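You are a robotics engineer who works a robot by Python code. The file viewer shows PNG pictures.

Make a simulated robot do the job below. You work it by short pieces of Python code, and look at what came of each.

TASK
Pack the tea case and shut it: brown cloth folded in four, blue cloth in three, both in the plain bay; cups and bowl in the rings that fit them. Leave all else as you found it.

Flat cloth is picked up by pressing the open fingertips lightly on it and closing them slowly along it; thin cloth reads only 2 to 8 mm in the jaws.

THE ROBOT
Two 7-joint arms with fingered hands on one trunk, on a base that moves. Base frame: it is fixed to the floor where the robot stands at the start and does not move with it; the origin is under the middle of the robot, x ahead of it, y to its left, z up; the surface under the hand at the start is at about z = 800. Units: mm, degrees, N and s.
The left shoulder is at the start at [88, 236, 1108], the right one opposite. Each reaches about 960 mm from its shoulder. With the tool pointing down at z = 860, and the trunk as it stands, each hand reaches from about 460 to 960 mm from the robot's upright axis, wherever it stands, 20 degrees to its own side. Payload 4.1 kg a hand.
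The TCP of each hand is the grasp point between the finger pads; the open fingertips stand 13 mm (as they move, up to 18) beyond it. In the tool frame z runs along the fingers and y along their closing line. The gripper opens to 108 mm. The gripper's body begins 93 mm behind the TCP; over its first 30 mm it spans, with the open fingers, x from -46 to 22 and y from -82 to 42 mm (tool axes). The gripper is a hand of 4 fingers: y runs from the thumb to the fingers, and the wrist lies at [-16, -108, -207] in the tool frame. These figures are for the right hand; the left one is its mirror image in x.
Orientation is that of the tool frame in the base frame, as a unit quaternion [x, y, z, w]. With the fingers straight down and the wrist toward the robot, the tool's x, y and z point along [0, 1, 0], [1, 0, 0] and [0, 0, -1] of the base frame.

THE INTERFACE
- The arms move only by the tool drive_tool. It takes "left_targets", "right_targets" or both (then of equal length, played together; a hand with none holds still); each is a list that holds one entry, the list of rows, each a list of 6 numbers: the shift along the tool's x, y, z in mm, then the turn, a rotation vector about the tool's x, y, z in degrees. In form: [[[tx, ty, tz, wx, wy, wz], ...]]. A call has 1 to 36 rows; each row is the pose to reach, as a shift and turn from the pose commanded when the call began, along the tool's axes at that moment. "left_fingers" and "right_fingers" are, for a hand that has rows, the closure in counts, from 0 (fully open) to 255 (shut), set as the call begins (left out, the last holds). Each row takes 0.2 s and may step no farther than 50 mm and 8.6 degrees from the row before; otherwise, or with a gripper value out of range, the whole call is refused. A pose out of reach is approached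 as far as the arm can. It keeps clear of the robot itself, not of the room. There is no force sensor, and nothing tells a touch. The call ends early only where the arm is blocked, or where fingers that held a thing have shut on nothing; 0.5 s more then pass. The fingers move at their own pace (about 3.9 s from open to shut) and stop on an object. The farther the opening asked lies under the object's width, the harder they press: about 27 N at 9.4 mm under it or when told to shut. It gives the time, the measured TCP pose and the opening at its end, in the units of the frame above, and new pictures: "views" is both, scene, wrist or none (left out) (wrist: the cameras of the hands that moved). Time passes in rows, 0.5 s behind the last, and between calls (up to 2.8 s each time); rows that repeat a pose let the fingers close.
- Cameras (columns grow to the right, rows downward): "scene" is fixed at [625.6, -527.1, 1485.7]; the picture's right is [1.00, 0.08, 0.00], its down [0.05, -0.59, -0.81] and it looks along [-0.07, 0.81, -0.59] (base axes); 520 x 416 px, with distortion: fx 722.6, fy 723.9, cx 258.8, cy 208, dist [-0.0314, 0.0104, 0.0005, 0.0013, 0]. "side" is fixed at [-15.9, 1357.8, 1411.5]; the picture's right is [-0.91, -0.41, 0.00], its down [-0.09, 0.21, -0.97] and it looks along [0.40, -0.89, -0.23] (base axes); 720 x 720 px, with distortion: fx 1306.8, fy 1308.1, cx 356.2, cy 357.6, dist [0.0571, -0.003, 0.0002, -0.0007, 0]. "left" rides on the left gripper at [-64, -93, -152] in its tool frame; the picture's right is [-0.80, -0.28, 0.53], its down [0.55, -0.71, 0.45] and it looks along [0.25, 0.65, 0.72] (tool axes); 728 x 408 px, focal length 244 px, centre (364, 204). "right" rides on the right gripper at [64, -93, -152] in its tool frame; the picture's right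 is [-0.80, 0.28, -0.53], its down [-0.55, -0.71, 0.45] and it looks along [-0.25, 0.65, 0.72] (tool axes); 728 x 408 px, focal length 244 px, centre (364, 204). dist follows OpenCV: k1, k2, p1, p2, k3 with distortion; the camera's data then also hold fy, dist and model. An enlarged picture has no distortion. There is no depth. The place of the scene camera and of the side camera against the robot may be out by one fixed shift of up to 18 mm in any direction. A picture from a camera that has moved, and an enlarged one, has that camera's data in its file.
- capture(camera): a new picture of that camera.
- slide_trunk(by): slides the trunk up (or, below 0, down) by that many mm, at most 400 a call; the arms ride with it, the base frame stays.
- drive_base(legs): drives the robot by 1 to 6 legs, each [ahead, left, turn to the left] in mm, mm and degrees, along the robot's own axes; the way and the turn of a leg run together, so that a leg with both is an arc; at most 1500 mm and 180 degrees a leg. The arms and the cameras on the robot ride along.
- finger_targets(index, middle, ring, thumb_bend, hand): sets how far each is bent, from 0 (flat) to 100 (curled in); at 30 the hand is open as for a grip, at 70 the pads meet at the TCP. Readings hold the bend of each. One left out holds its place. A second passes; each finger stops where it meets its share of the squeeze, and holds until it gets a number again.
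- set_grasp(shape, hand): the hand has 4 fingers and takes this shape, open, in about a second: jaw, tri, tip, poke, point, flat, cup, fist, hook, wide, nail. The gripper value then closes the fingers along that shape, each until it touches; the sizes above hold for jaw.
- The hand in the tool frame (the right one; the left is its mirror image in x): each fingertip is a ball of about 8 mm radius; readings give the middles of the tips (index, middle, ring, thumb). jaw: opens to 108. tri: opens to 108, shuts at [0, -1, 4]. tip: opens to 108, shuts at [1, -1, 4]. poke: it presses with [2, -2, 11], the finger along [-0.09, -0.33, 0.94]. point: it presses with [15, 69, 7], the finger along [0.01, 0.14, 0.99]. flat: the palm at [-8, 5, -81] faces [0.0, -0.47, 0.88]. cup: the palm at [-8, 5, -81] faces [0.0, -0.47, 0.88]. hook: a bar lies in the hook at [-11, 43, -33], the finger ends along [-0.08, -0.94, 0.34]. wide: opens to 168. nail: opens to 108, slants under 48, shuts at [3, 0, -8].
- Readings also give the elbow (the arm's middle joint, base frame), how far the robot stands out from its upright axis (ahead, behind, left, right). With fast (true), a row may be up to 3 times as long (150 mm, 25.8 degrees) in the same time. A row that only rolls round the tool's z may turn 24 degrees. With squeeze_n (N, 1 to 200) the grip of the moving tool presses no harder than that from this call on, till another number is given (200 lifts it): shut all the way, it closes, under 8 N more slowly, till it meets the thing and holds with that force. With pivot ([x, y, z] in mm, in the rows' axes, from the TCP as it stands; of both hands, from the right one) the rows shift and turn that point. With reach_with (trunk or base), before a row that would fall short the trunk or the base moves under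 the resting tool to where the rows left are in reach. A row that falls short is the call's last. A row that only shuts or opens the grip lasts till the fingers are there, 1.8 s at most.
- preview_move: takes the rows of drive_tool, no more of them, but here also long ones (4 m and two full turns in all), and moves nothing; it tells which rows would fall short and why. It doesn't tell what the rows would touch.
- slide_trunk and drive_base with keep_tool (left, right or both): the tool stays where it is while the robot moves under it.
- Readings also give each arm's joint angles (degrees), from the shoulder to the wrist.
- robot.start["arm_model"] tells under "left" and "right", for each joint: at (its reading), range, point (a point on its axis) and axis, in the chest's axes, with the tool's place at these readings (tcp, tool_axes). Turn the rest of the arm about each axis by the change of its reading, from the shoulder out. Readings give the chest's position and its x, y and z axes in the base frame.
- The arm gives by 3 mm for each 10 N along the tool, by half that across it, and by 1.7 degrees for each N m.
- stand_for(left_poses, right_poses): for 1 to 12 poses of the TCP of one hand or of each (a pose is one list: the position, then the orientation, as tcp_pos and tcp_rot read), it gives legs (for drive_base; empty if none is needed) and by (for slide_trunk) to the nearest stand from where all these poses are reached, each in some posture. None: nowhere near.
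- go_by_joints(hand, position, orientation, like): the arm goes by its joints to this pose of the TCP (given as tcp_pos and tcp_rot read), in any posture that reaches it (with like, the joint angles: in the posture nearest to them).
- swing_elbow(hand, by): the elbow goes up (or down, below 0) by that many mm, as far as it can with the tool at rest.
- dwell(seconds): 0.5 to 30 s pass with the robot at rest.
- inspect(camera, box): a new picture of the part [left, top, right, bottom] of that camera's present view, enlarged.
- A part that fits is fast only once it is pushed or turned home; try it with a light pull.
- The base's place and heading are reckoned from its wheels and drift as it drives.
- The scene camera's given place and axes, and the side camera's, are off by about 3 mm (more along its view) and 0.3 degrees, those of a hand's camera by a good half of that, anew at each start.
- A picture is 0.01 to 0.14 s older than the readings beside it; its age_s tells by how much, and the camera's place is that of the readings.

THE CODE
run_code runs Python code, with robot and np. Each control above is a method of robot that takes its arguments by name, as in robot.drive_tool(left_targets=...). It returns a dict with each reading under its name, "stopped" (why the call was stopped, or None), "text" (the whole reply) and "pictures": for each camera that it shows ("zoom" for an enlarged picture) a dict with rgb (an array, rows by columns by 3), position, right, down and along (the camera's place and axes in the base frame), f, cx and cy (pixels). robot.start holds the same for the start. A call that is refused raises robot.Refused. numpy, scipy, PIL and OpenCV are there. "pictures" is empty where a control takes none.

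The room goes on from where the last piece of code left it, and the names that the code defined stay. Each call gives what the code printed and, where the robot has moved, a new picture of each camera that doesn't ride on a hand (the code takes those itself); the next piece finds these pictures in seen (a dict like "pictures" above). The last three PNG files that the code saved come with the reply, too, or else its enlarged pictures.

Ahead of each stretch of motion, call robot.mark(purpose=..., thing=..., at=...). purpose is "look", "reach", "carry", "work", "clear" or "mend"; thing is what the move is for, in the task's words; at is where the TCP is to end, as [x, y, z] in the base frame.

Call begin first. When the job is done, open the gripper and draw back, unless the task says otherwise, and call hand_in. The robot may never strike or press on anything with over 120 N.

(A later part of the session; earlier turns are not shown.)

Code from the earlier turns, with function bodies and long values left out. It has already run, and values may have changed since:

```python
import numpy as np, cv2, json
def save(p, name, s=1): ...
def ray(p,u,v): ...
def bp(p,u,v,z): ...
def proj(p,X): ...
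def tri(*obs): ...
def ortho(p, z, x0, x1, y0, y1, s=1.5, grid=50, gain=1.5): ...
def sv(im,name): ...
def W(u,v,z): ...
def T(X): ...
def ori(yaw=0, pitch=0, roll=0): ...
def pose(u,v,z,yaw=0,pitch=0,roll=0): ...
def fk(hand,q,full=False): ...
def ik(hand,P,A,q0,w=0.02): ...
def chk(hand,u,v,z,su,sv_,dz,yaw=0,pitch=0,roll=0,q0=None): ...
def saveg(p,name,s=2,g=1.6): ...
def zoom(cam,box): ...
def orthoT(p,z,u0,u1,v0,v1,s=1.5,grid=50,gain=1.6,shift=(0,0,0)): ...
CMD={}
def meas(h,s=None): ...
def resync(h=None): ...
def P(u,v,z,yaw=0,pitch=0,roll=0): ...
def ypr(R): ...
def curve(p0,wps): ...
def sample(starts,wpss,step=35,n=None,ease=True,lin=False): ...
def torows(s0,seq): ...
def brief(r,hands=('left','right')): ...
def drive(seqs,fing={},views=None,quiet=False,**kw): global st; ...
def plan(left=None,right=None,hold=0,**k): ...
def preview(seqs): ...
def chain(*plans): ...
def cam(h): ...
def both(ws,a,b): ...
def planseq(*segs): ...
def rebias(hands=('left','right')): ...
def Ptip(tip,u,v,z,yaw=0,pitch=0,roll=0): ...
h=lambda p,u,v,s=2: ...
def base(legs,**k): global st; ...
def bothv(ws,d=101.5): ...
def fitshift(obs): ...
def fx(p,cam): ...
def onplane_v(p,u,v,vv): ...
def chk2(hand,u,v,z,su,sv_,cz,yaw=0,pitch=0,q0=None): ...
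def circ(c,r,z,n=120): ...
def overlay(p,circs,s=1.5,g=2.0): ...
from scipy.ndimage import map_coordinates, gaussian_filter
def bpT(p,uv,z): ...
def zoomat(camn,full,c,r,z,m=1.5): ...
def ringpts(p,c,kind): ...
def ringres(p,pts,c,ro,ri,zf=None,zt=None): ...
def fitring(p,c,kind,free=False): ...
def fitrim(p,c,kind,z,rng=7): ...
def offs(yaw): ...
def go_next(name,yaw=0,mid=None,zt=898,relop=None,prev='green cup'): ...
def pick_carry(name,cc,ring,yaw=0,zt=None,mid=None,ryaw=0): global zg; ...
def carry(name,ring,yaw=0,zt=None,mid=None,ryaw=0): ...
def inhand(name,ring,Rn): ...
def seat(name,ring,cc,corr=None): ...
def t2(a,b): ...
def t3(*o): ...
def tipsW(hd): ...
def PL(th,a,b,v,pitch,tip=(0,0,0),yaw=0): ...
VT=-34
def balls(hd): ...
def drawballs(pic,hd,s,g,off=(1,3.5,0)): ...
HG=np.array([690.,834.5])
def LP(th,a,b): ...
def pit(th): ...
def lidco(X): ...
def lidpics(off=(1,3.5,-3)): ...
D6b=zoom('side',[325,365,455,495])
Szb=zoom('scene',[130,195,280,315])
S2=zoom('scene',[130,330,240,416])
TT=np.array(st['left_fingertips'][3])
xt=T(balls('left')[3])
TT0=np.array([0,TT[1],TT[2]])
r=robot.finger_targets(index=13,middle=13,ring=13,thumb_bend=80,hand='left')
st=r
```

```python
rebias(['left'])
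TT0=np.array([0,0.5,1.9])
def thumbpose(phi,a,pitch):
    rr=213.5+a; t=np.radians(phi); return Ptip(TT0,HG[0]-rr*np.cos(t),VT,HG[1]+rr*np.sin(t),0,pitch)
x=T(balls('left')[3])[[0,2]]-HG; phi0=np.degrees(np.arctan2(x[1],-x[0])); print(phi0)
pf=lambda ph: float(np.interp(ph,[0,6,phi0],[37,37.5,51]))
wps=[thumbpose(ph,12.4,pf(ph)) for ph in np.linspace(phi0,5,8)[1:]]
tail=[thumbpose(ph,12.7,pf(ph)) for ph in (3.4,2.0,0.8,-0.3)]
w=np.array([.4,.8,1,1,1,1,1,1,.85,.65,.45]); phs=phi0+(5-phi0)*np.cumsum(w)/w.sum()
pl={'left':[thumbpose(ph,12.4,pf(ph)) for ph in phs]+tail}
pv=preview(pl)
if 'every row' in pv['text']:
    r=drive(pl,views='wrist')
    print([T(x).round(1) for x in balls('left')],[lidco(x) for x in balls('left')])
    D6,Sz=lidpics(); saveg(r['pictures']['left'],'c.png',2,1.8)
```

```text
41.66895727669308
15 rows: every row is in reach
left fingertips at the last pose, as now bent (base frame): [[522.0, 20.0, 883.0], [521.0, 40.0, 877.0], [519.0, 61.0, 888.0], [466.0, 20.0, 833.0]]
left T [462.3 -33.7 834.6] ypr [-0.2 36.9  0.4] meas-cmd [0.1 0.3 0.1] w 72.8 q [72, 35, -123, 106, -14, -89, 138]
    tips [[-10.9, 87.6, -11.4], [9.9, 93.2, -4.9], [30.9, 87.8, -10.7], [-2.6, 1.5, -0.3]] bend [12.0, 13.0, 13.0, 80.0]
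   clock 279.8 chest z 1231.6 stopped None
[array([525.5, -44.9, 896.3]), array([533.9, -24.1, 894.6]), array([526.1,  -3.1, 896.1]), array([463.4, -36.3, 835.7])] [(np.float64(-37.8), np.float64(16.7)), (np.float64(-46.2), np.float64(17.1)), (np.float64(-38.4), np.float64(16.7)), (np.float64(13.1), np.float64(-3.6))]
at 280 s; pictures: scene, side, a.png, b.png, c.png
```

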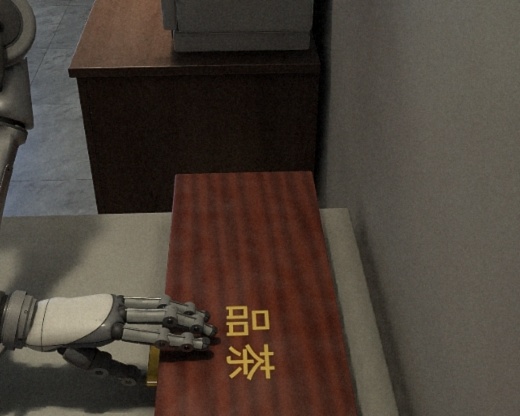

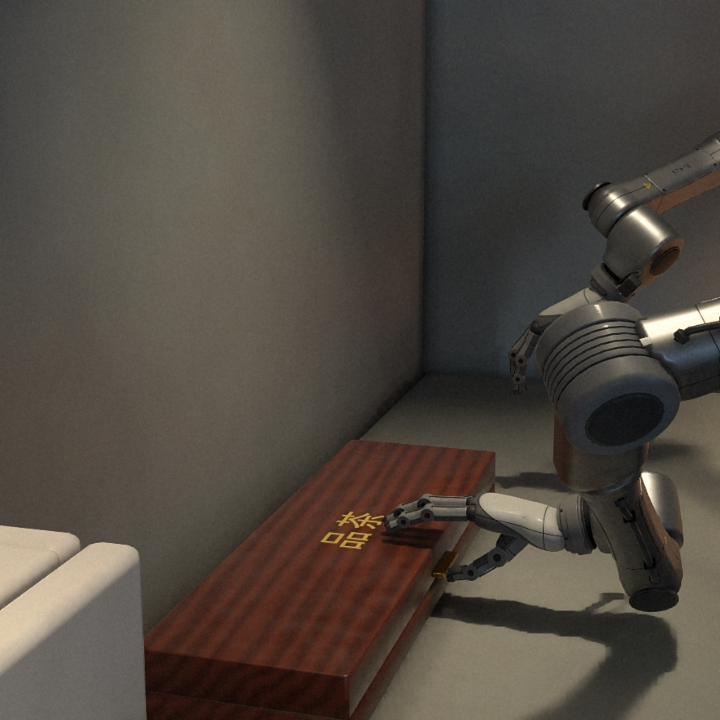

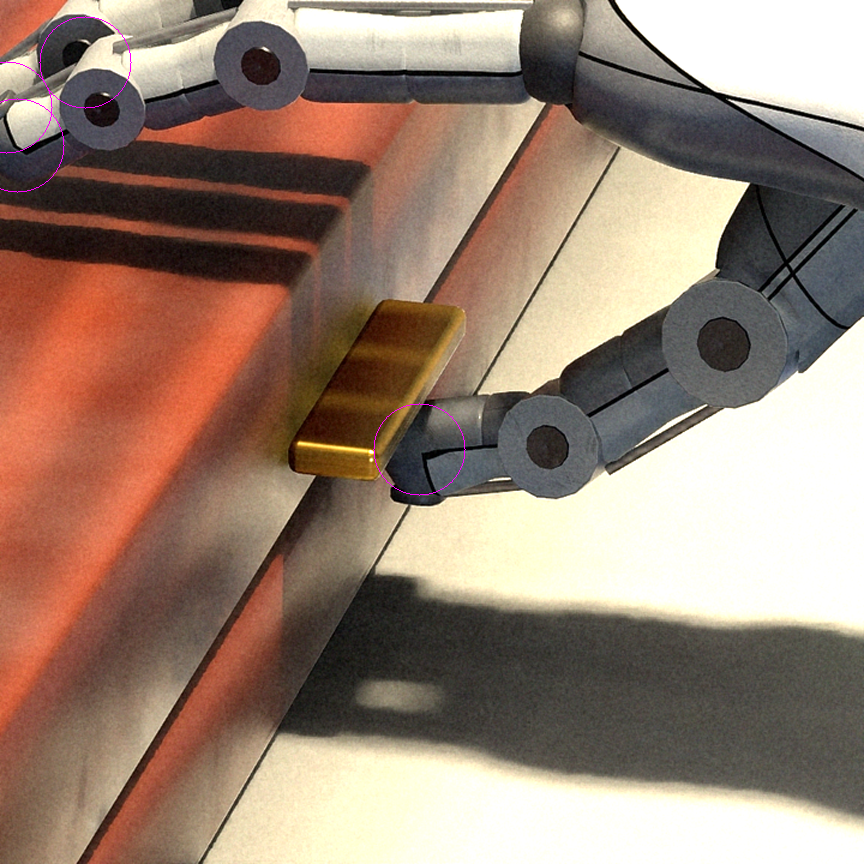

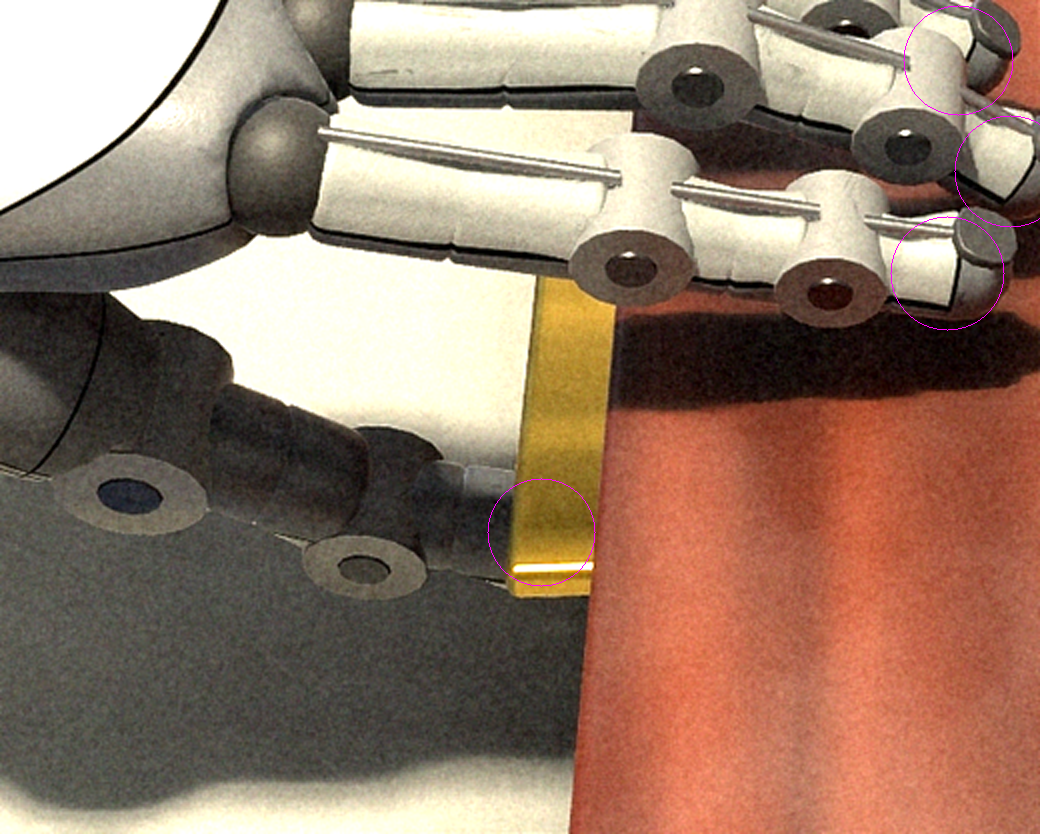

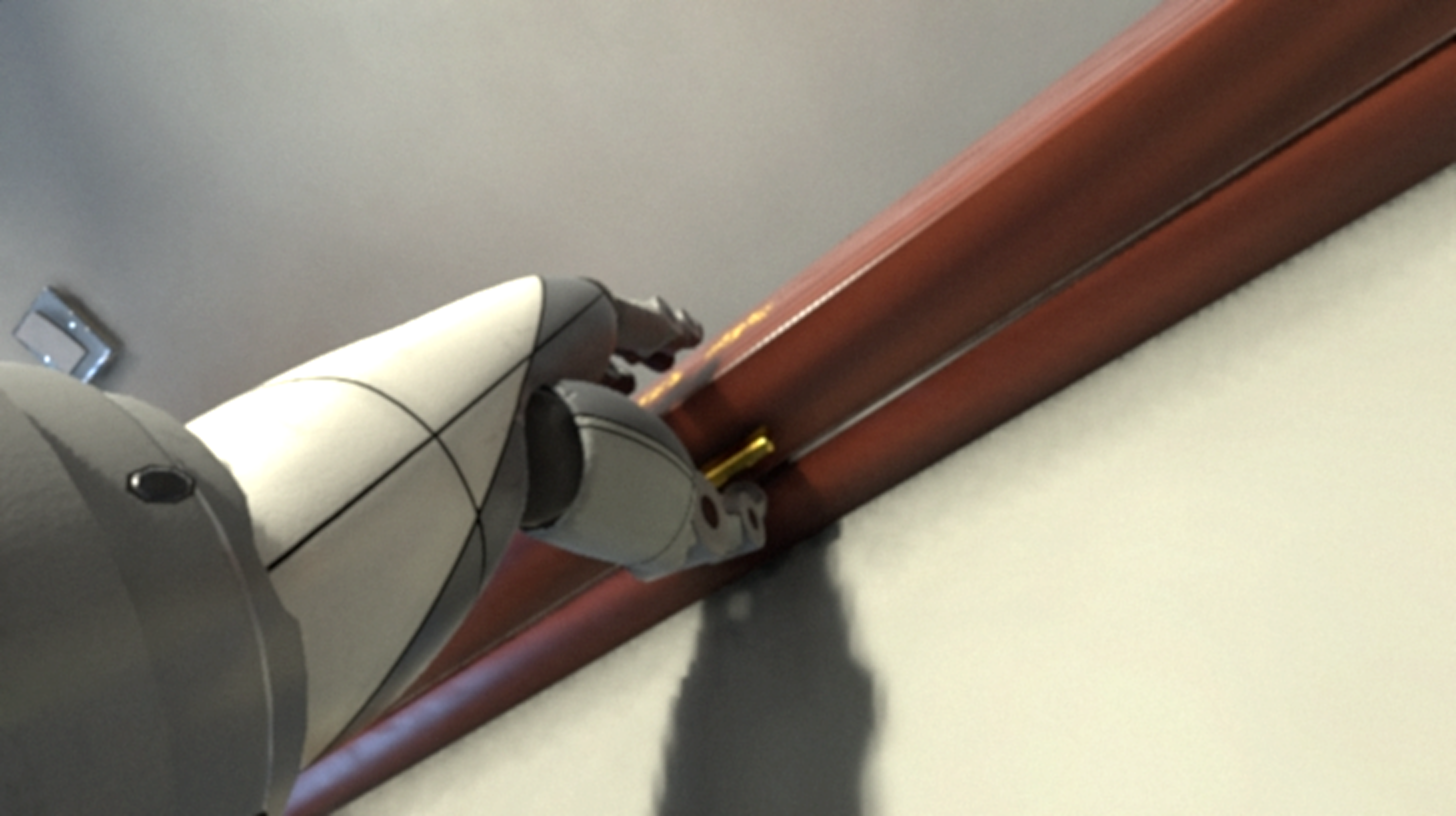

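```python
Da=zoom('side',[140,600,400,720]); saveg(Da,'a.png',1.8,3.2)
La=zoom('left',[335,190,455,270]); saveg(La,'b.png',1.5,2.6)
Ra=robot.capture(camera='right')['pictures']['right']; Rb=zoom('right',[230,70,400,235]); saveg(Rb,'c.png',1.6,2.6)
print(Da['rgb'].shape)
```

```text
(720, 720, 3)
at 280 s; pictures: a.png, b.png, c.png
```

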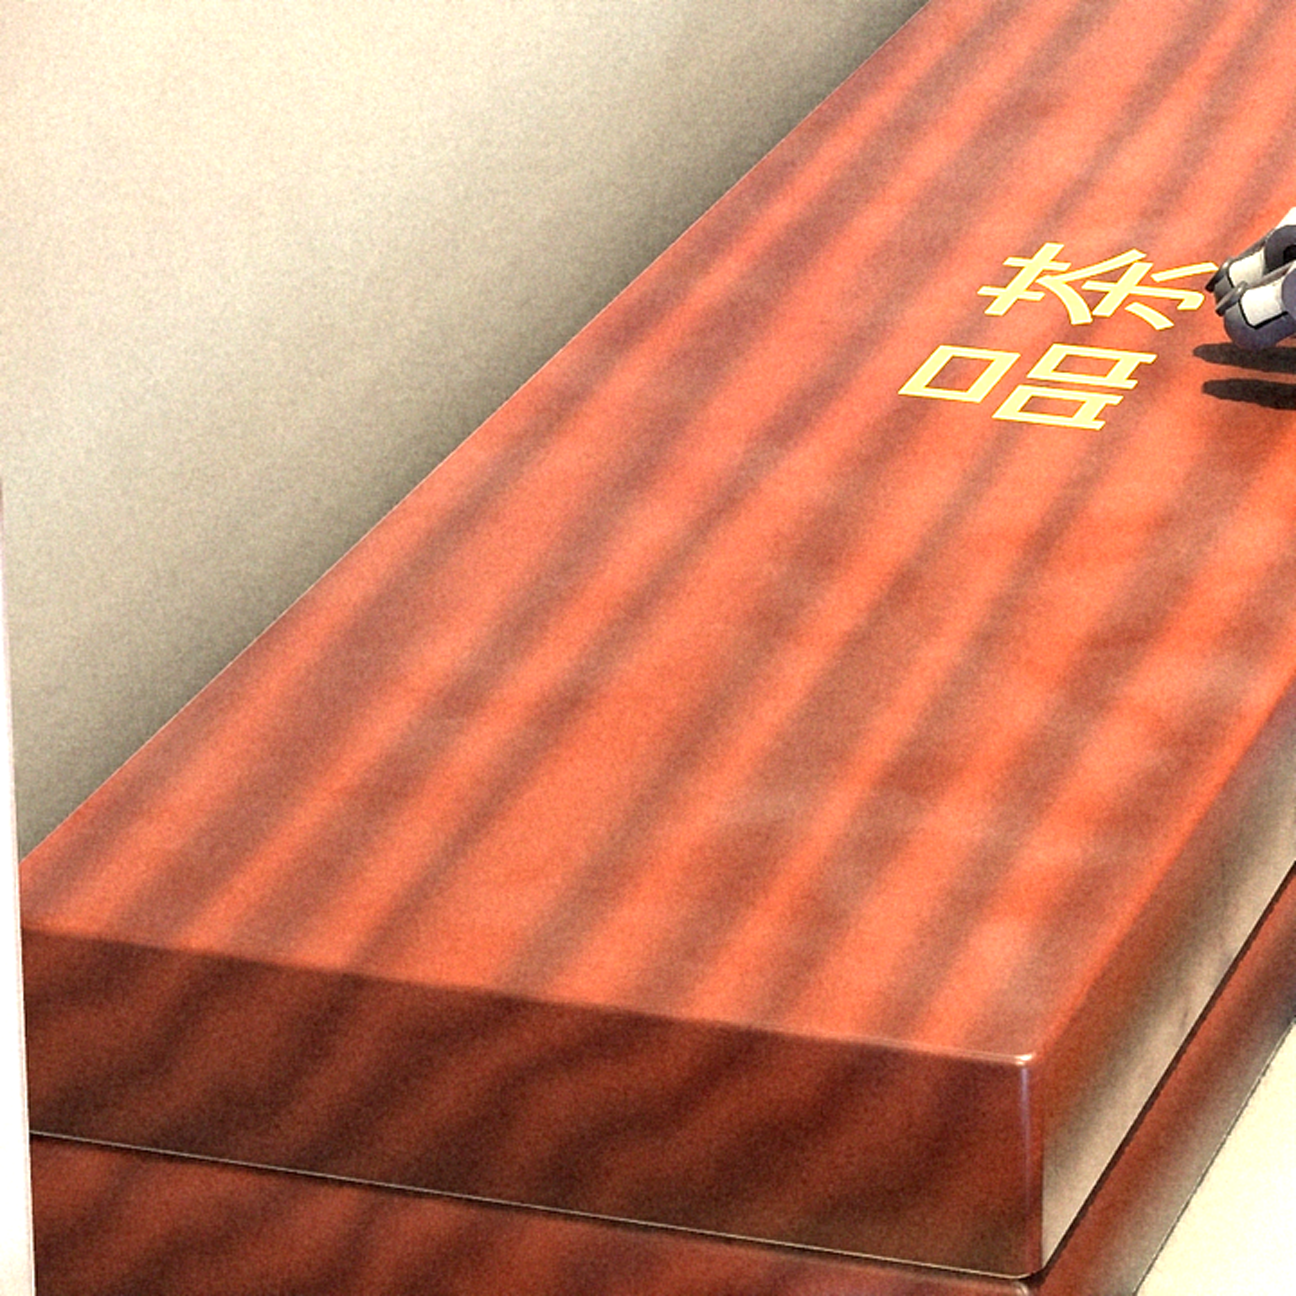

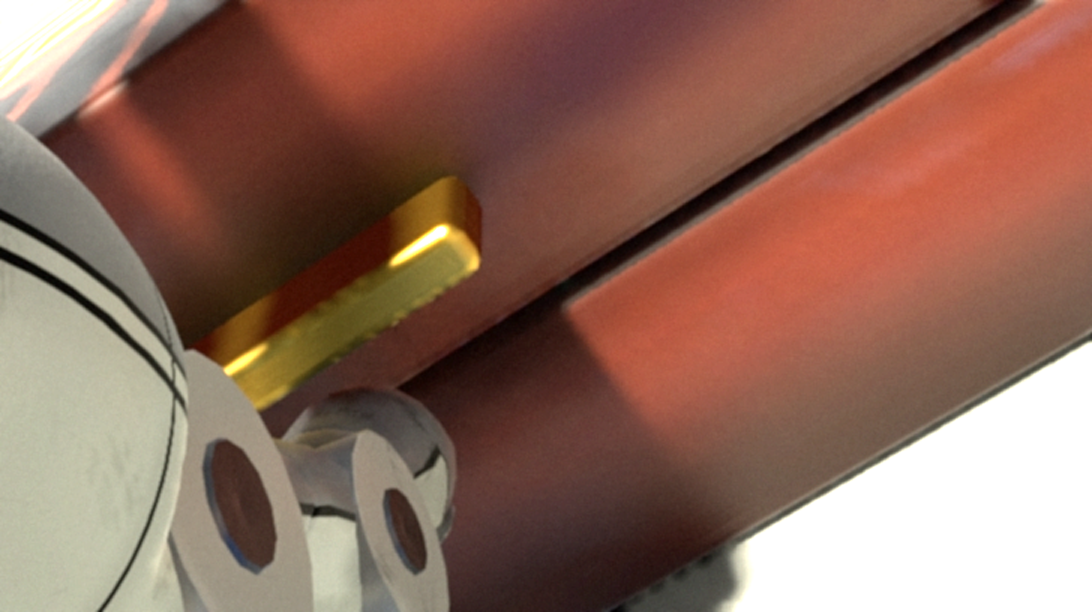

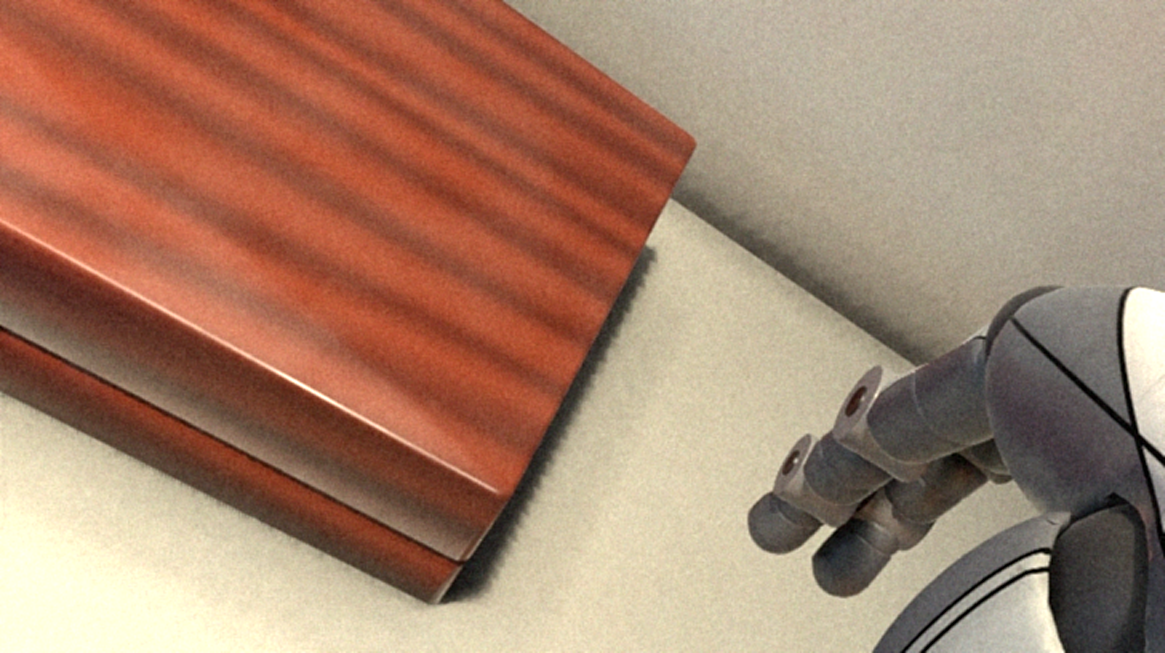

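```python
rebias(['left']); p0=T(CMD['left'][0])
robot.mark(purpose='clear',thing='lid of the tea case',at=[float(a) for a in W(p0[0]-16,VT,p0[2]-3.5)])
r=drive(plan(left=[P(p0[0]-2,VT,p0[2]-3.5,0,37),P(p0[0]-16,VT,p0[2]-3.5,0,36)],n=3))
print([T(x).round(1) for x in balls('left')])
Db=zoom('side',[140,600,400,720]); saveg(Db,'a.png',1.8,3.2)
Lb=zoom('left',[335,180,455,260]); saveg(Lb,'b.png',1.5,2.6)
Dc1=zoom('side',[300,650,370,720]); saveg(Dc1,'c.png',1.2,3.5)
# lid corner shift between before/after
a=Da['rgb'].astype(np.float32).mean(2)[540:640,480:640]; b=Db['rgb'].astype(np.float32).mean(2)[540:640,480:640]
print(cv2.phaseCorrelate(cv2.GaussianBlur(a,(0,0),1.2),cv2.GaussianBlur(b,(0,0),1.2),cv2.createHanningWindow(a.shape[::-1],cv2.CV_32F)), 'px per mm',Db['f']/1330)
```

```text
left T [446.4 -33.6 830.8] ypr [-0.  36.1  0. ] meas-cmd [ 0.1  0.4 -0.3] w 71.5 q [72, 35, -124, 108, -14, -90, 138]
    tips [[-11.2, 89.5, -12.1], [9.9, 93.2, -4.9], [30.9, 87.8, -10.7], [-2.8, 4.0, -1.2]] bend [11.0, 13.0, 13.0, 84.0]
   clock 280.9 chest z 1231.8 stopped None
[array([511.7, -44.8, 893.3]), array([518.9, -23.7, 889.6]), array([511.1,  -2.7, 891.2]), array([449. , -36.4, 834.1])]
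((-0.05647554389054221, 0.009980802902155972), 1.0281949084997177) px per mm 2.730827067669173
at 281 s; pictures: scene, side, a.png, b.png, c.png
```

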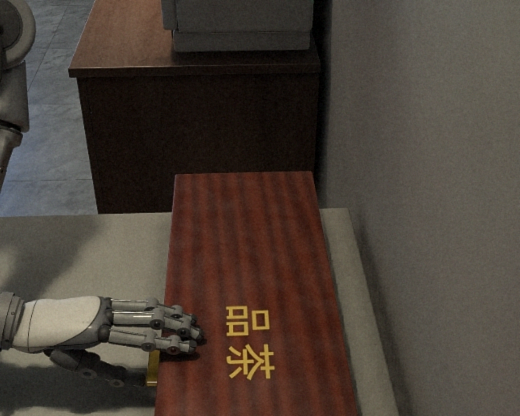

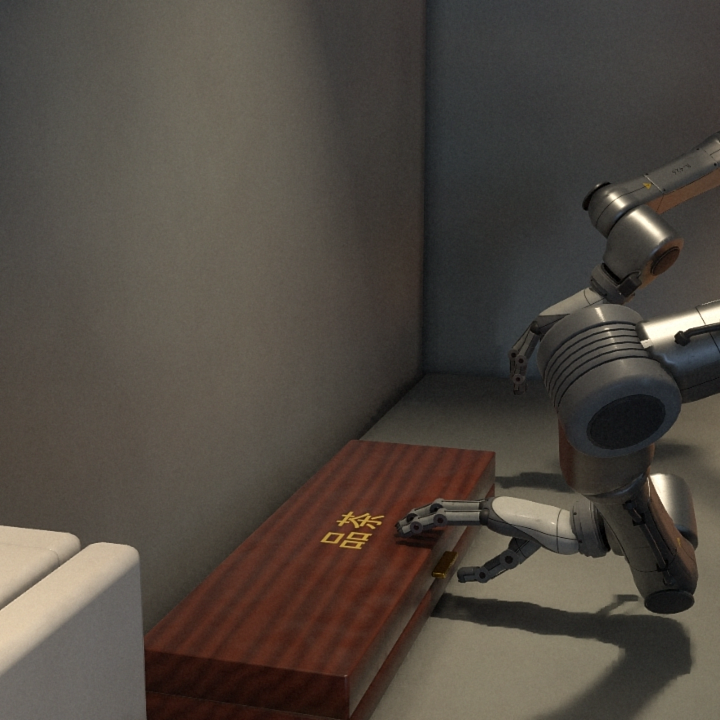

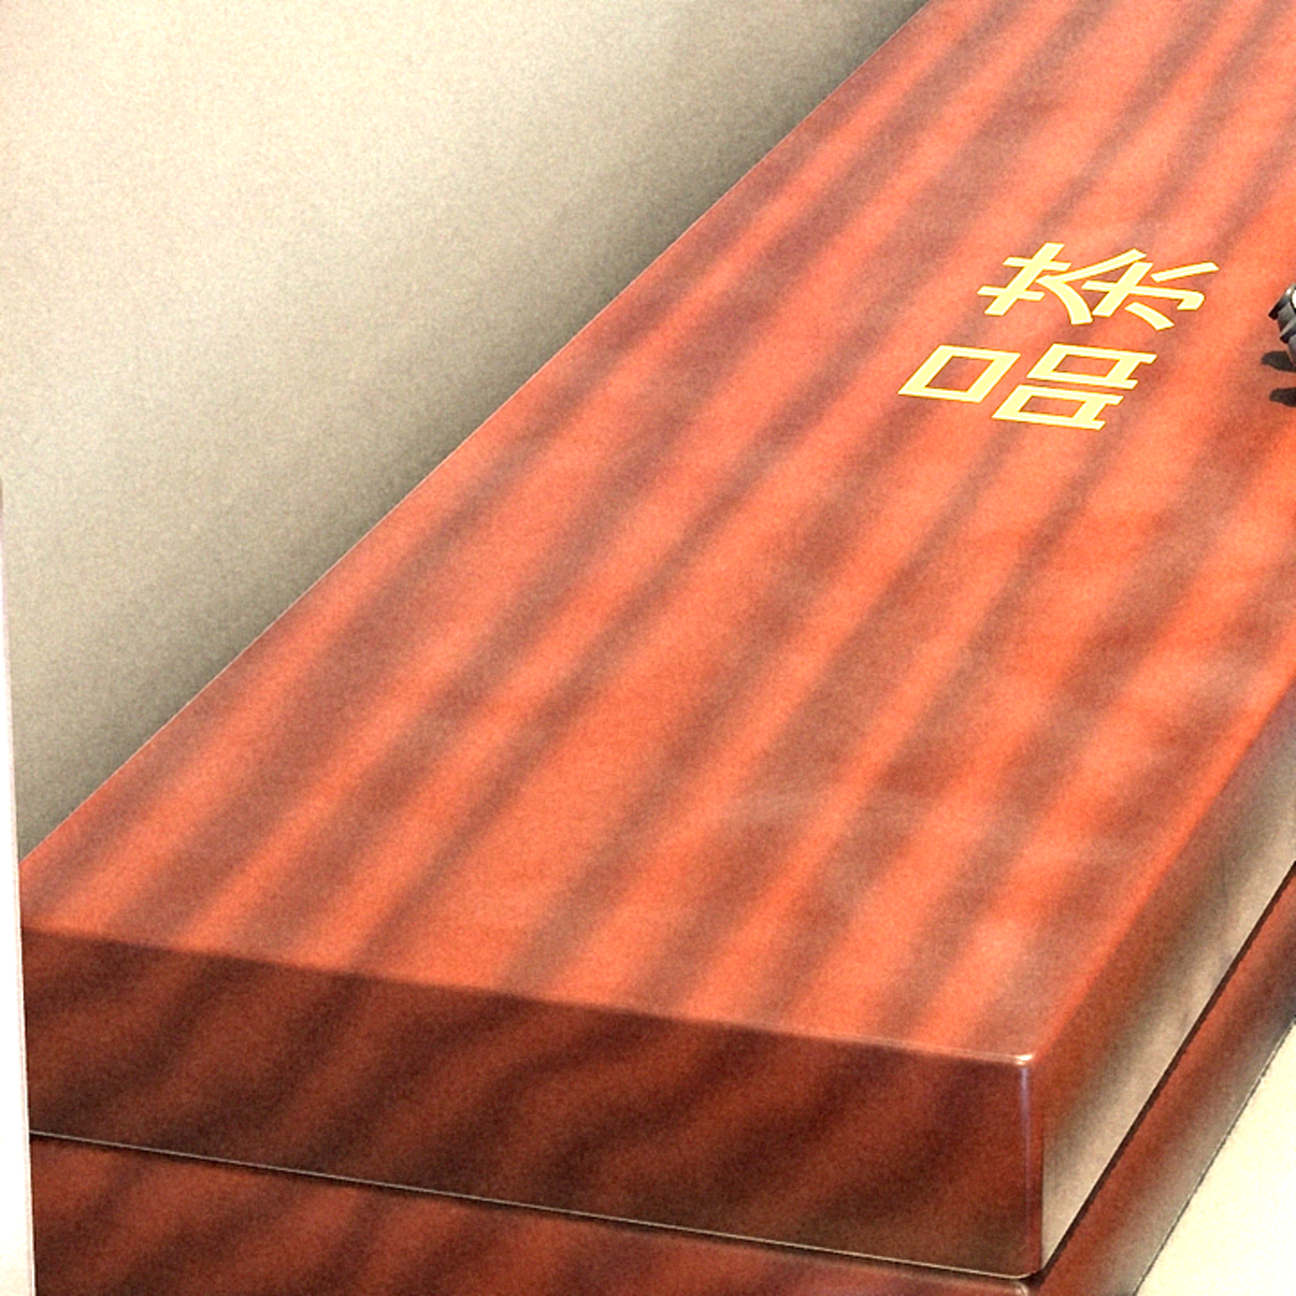

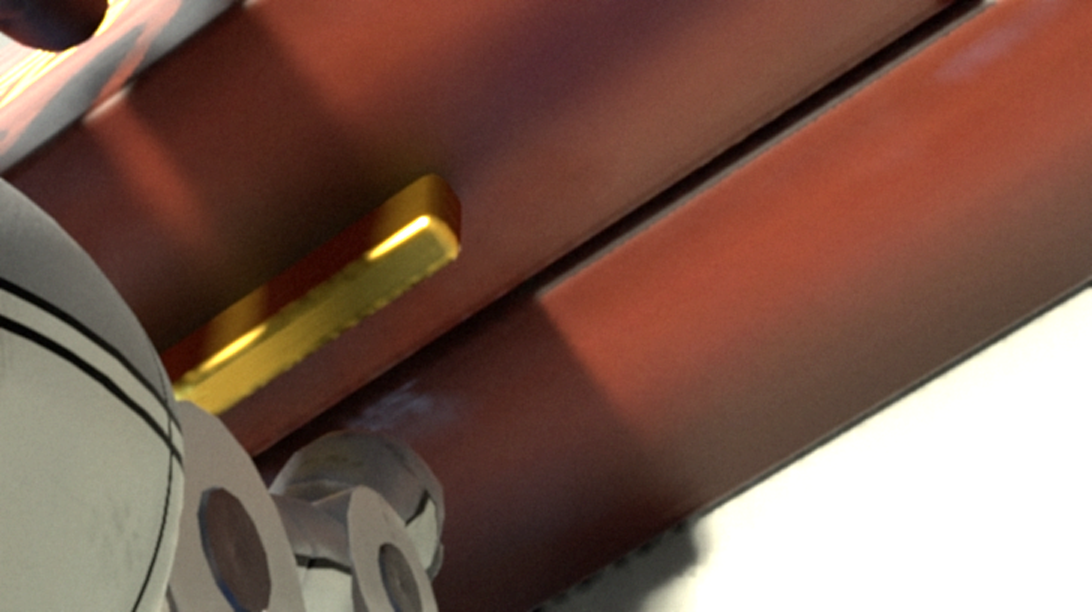

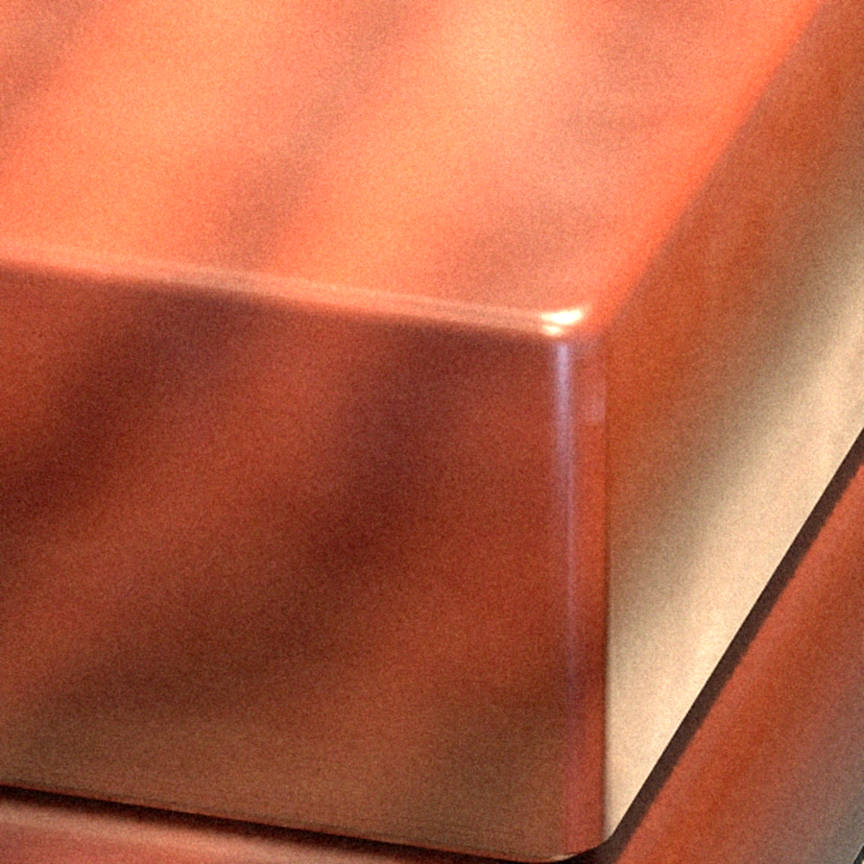

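```python
Db_=fx(Db,'side')
X=onplane_v(*h(Db_,1024,1060,1.8),323.6); print(X)
for nm,px in dict(top_back=(30,929),top_mid=(520,993),top_front=(1020,1062),seam_back=(40,1134),seam_mid=(520,1202),seam_front=(1000,1275)).items(): print(nm,onplane_v(*h(Db_,*px,1.8),323.6))
E1=zoom('side',[146,660,206,720]); E2=zoom('side',[290,660,350,720])
def seam(pic):
    im=pic['rgb'].astype(float).mean(2); P_=fx(pic,'side'); out=[]
    us=[onplane_v(P_,x,500,323.6)[0] for x in (60,640)]
    zs=np.arange(826,842,0.2); prof=np.zeros(len(zs))
    for u in np.linspace(us[0],us[1],60):
        uv=proj(P_,np.array([W(u,323.6,z) for z in zs])); prof+=map_coordinates(im,[uv[:,1],uv[:,0]],order=1,mode='nearest')
    return us,zs,prof/60
for E in (E1,E2):
    us,zs,pr=seam(E); print(np.round(us),' '.join(f'{z:.1f}:{p_:.0f}' for z,p_ in zip(zs[::2],pr[::2])))
im=np.hstack([np.clip(E['rgb'].astype(float)*3.5,0,255).astype(np.uint8) for E in (E1,E2)]); sv(im,'a.png')
```

```text
[477.9 323.6 876.5]
top_back [670.8 323.6 874.3]
top_mid [573.4 323.6 875.5]
top_front [478.6 323.6 876. ]
seam_back [670.4 323.6 832.9]
seam_mid [574.3 323.6 834.1]
seam_front [482.4 323.6 834.1]
[668. 618.] 826.0:37 826.4:37 826.8:38 827.2:37 827.6:37 828.0:38 828.4:37 828.8:37 829.2:38 829.6:38 830.0:39 830.4:39 830.8:37 831.2:33 831.6:24 832.0:14 832.4:9 832.8:6 833.2:20 833.6:23 834.0:25 834.4:26 834.8:27 835.2:27 835.6:27 836.0:27 836.4:27 836.8:27 837.2:27 837.6:27 838.0:27 838.4:27 838.8:27 839.2:28 839.6:27 840.0:27 840.4:28 840.8:28 841.2:28 841.6:28
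[525. 480.] 826.0:31 826.4:31 826.8:31 827.2:31 827.6:31 828.0:31 828.4:31 828.8:31 829.2:31 829.6:31 830.0:32 830.4:33 830.8:35 831.2:35 831.6:34 832.0:28 832.4:18 832.8:10 833.2:7 833.6:6 834.0:20 834.4:25 834.8:28 835.2:27 835.6:27 836.0:28 836.4:28 836.8:28 837.2:28 837.6:28 838.0:27 838.4:28 838.8:28 839.2:27 839.6:27 840.0:27 840.4:26 840.8:26 841.2:26 841.6:25
at 281 s; pictures: a.png
```

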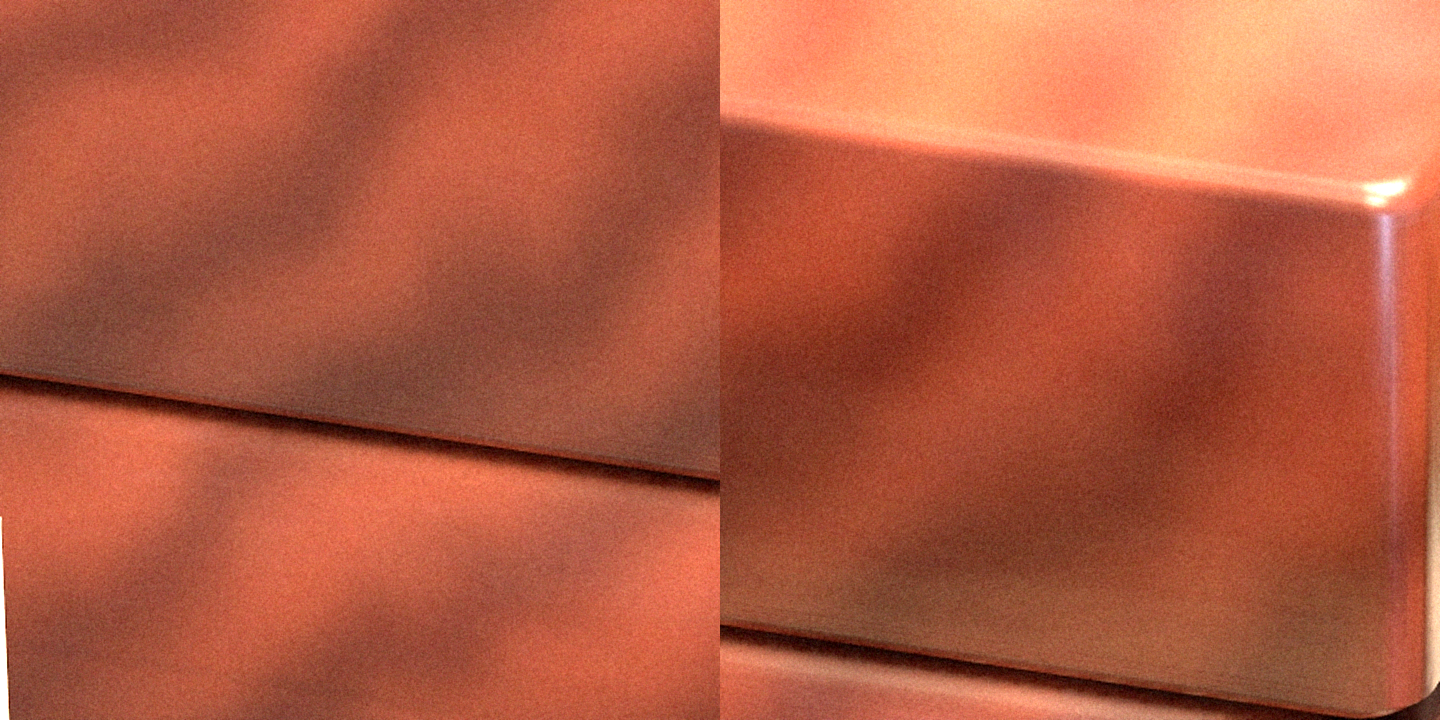

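```python
rebias(['left']); p0=T(CMD['left'][0])
robot.mark(purpose='clear',thing='tea case',at=[float(a) for a in W(345,70,975)])
pl=plan(left=[P(p0[0]-22,VT+3,p0[2]+28,0,34),P(380,10,925,0,24),P(345,70,975,0,15)],n=12)
pv=preview(pl)
if 'every row' in pv['text']:
    r=drive(pl,{'left':0},views='wrist')
    saveg(r['pictures']['left'],'a.png',2,1.6)
    Rf=robot.capture(camera='right')['pictures']['right']; saveg(Rf,'b.png',2,1.6)
    Dn=zoom('side',[140,600,400,720])
    a=Da['rgb'].astype(np.float32).mean(2)[540:640,480:640]; b=Dn['rgb'].astype(np.float32).mean(2)[540:640,480:640]
    print(cv2.phaseCorrelate(cv2.GaussianBlur(a,(0,0),1.2),cv2.GaussianBlur(b,(0,0),1.2),cv2.createHanningWindow(a.shape[::-1],cv2.CV_32F)))
    s0=robot.start['pictures']['side']['rgb']; s1=robot.capture(camera='side')['pictures']['side']['rgb']
    sv(np.clip(np.hstack([s0,s1]).astype(float)*1.6,0,255).astype(np.uint8),'c.png')
```

```text
12 rows: every row is in reach
left fingertips at the last pose, as now bent (base frame): [[417.0, 110.0, 1009.0], [421.0, 131.0, 1004.0], [412.0, 152.0, 1008.0], [338.0, 108.0, 977.0]]
left T [344.6  69.2 974.7] ypr [-0.2 15.5 -0.1] meas-cmd [-0.4 -0.8 -0.3] w 104.8 q [14, 18, -28, 142, -7, -102, 35]
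    tips [[-8.2, 61.2, 4.0], [10.0, 62.4, 3.7], [26.7, 61.7, 0.0], [7.4, -61.0, 1.0]] bend [30.0, 30.0, 30.0, 31.0]
   clock 286.2 chest z 1232.0 stopped None
((-0.03121705490504212, -0.009259645966416485), 0.9990610656738281)
at 286 s; pictures: scene, side, a.png, b.png, c.png
```

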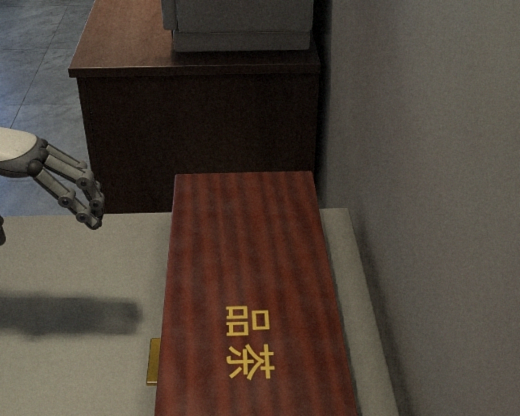

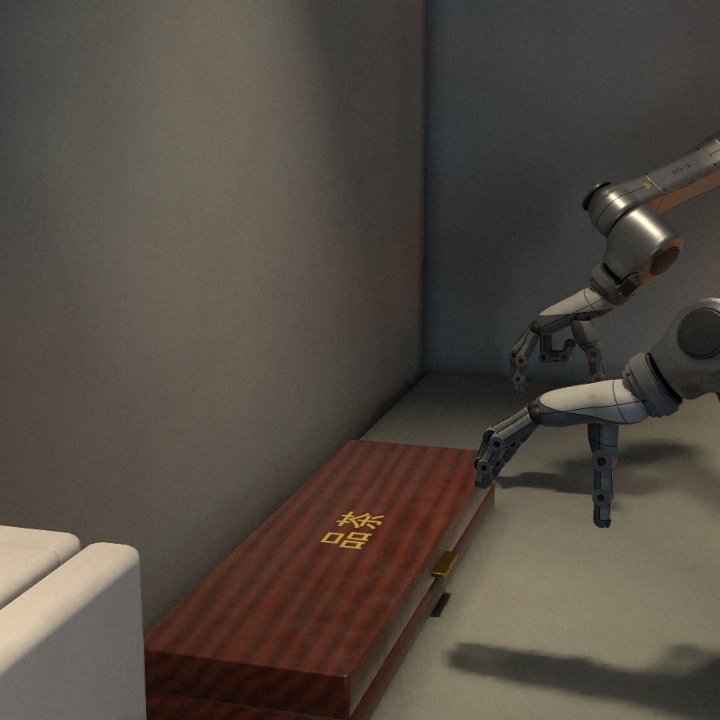

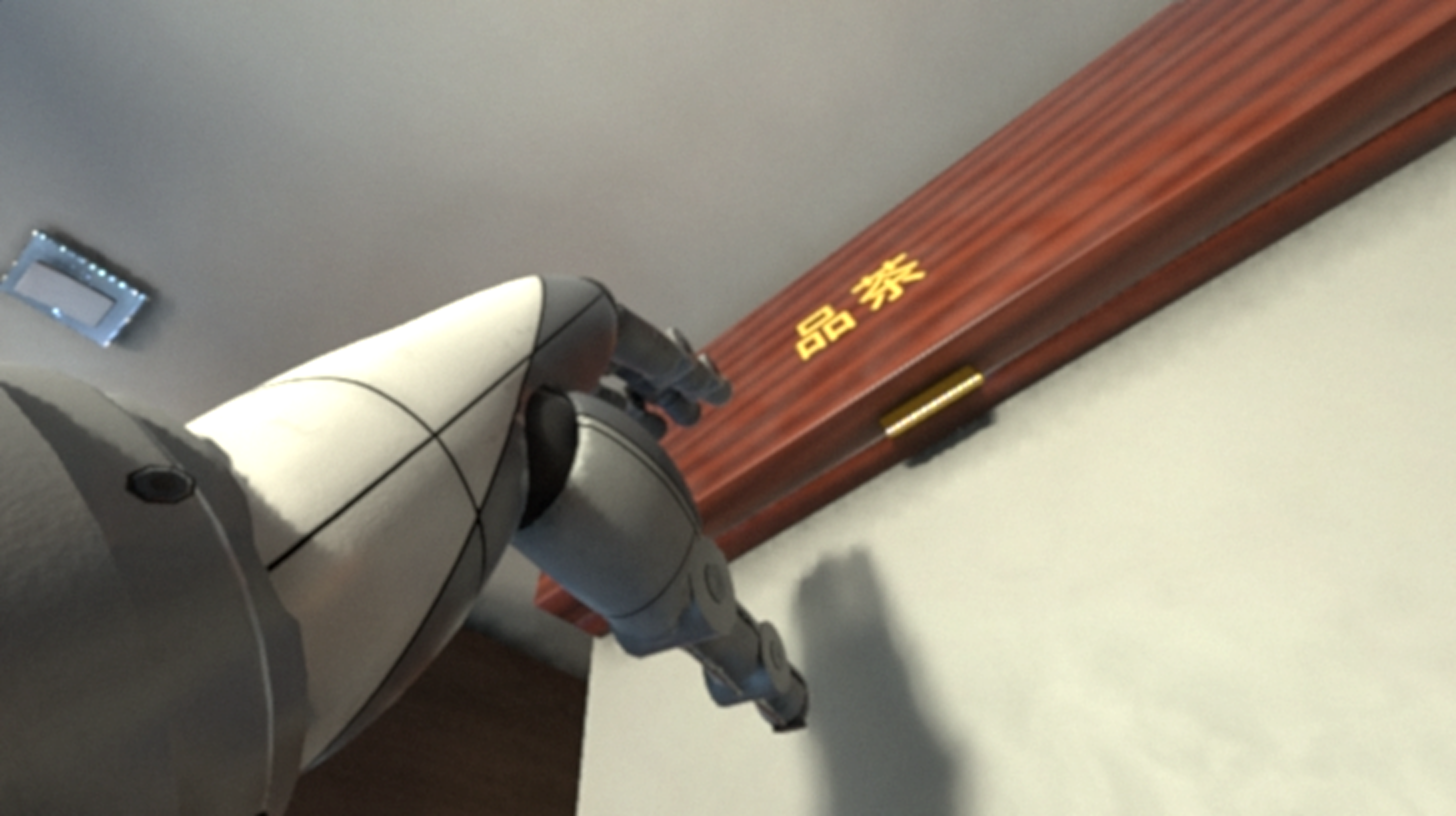

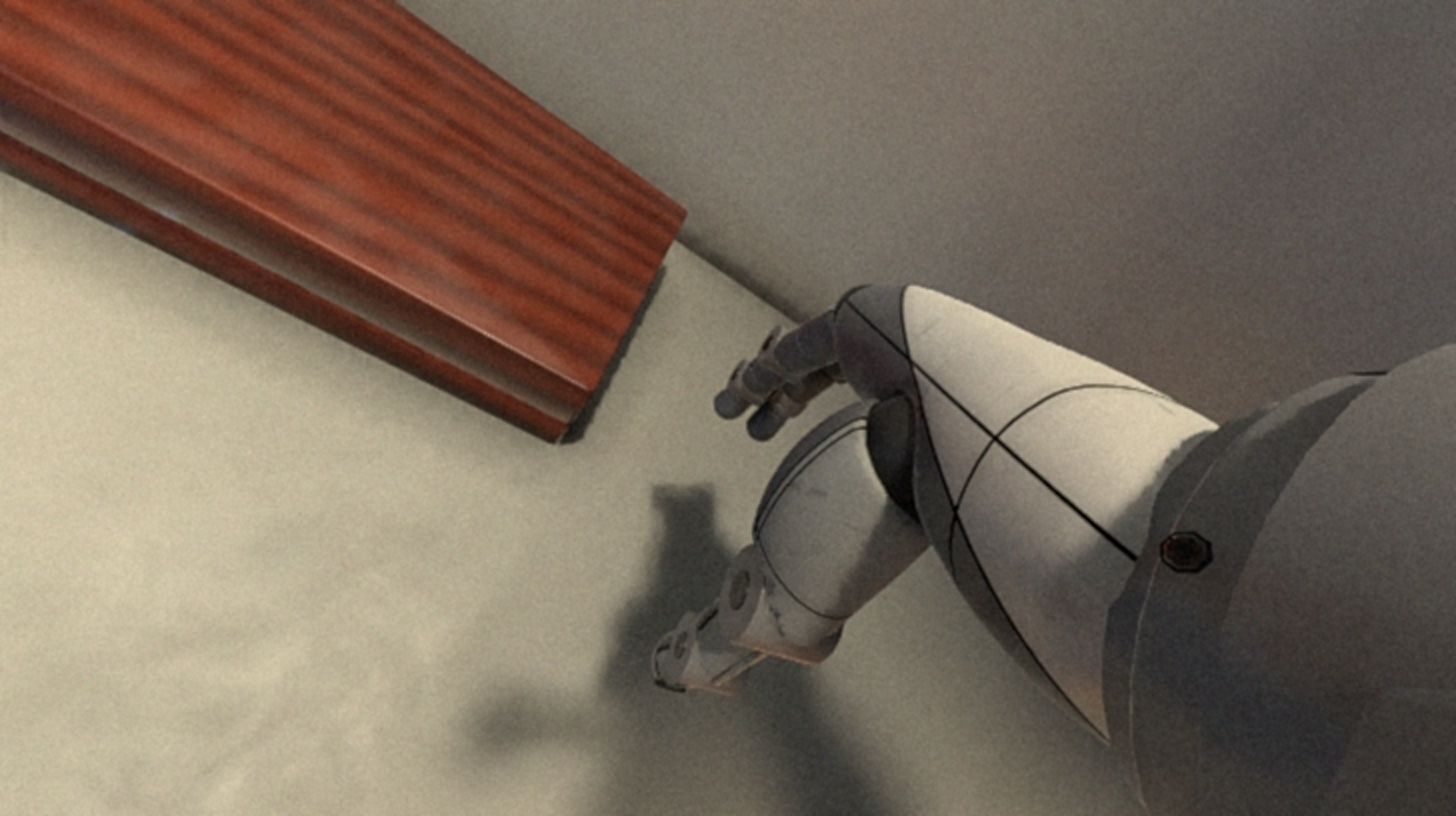

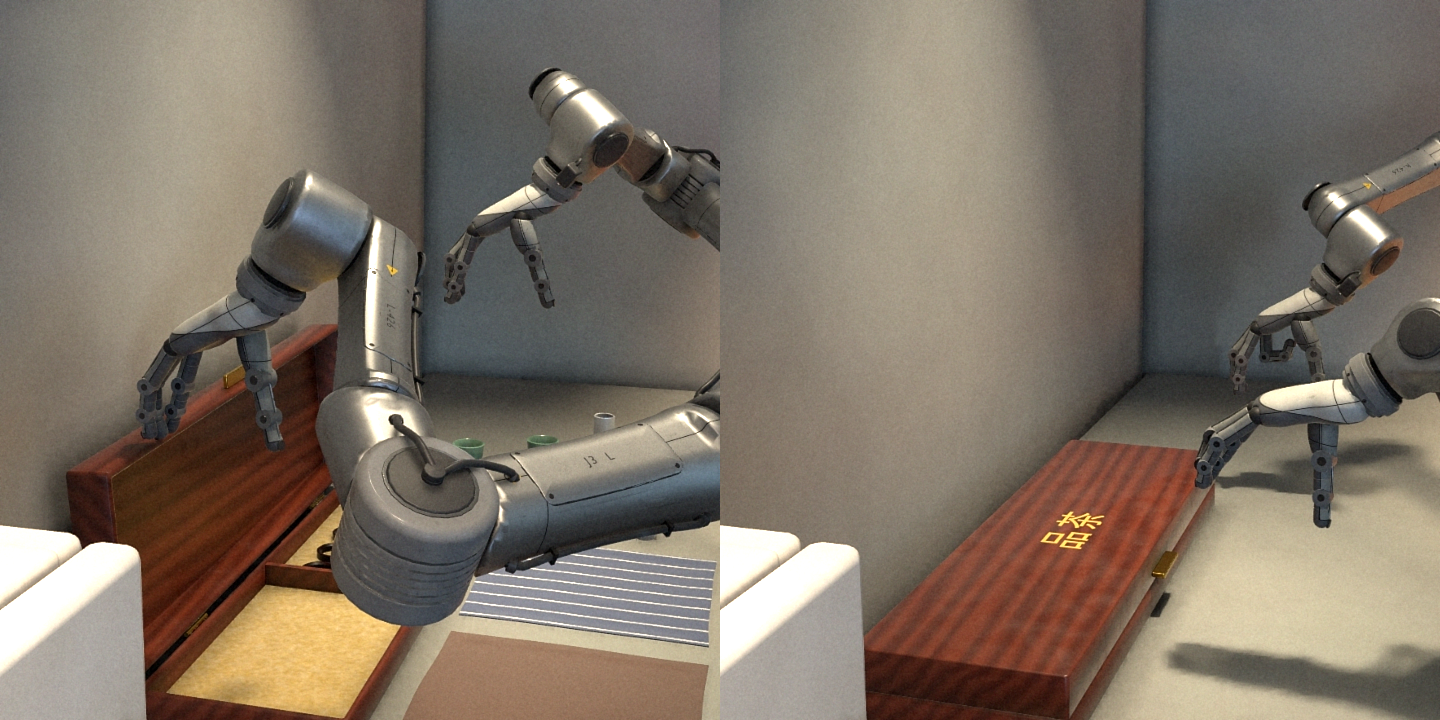

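Request:
hand_in()

```text
Handed in.
```

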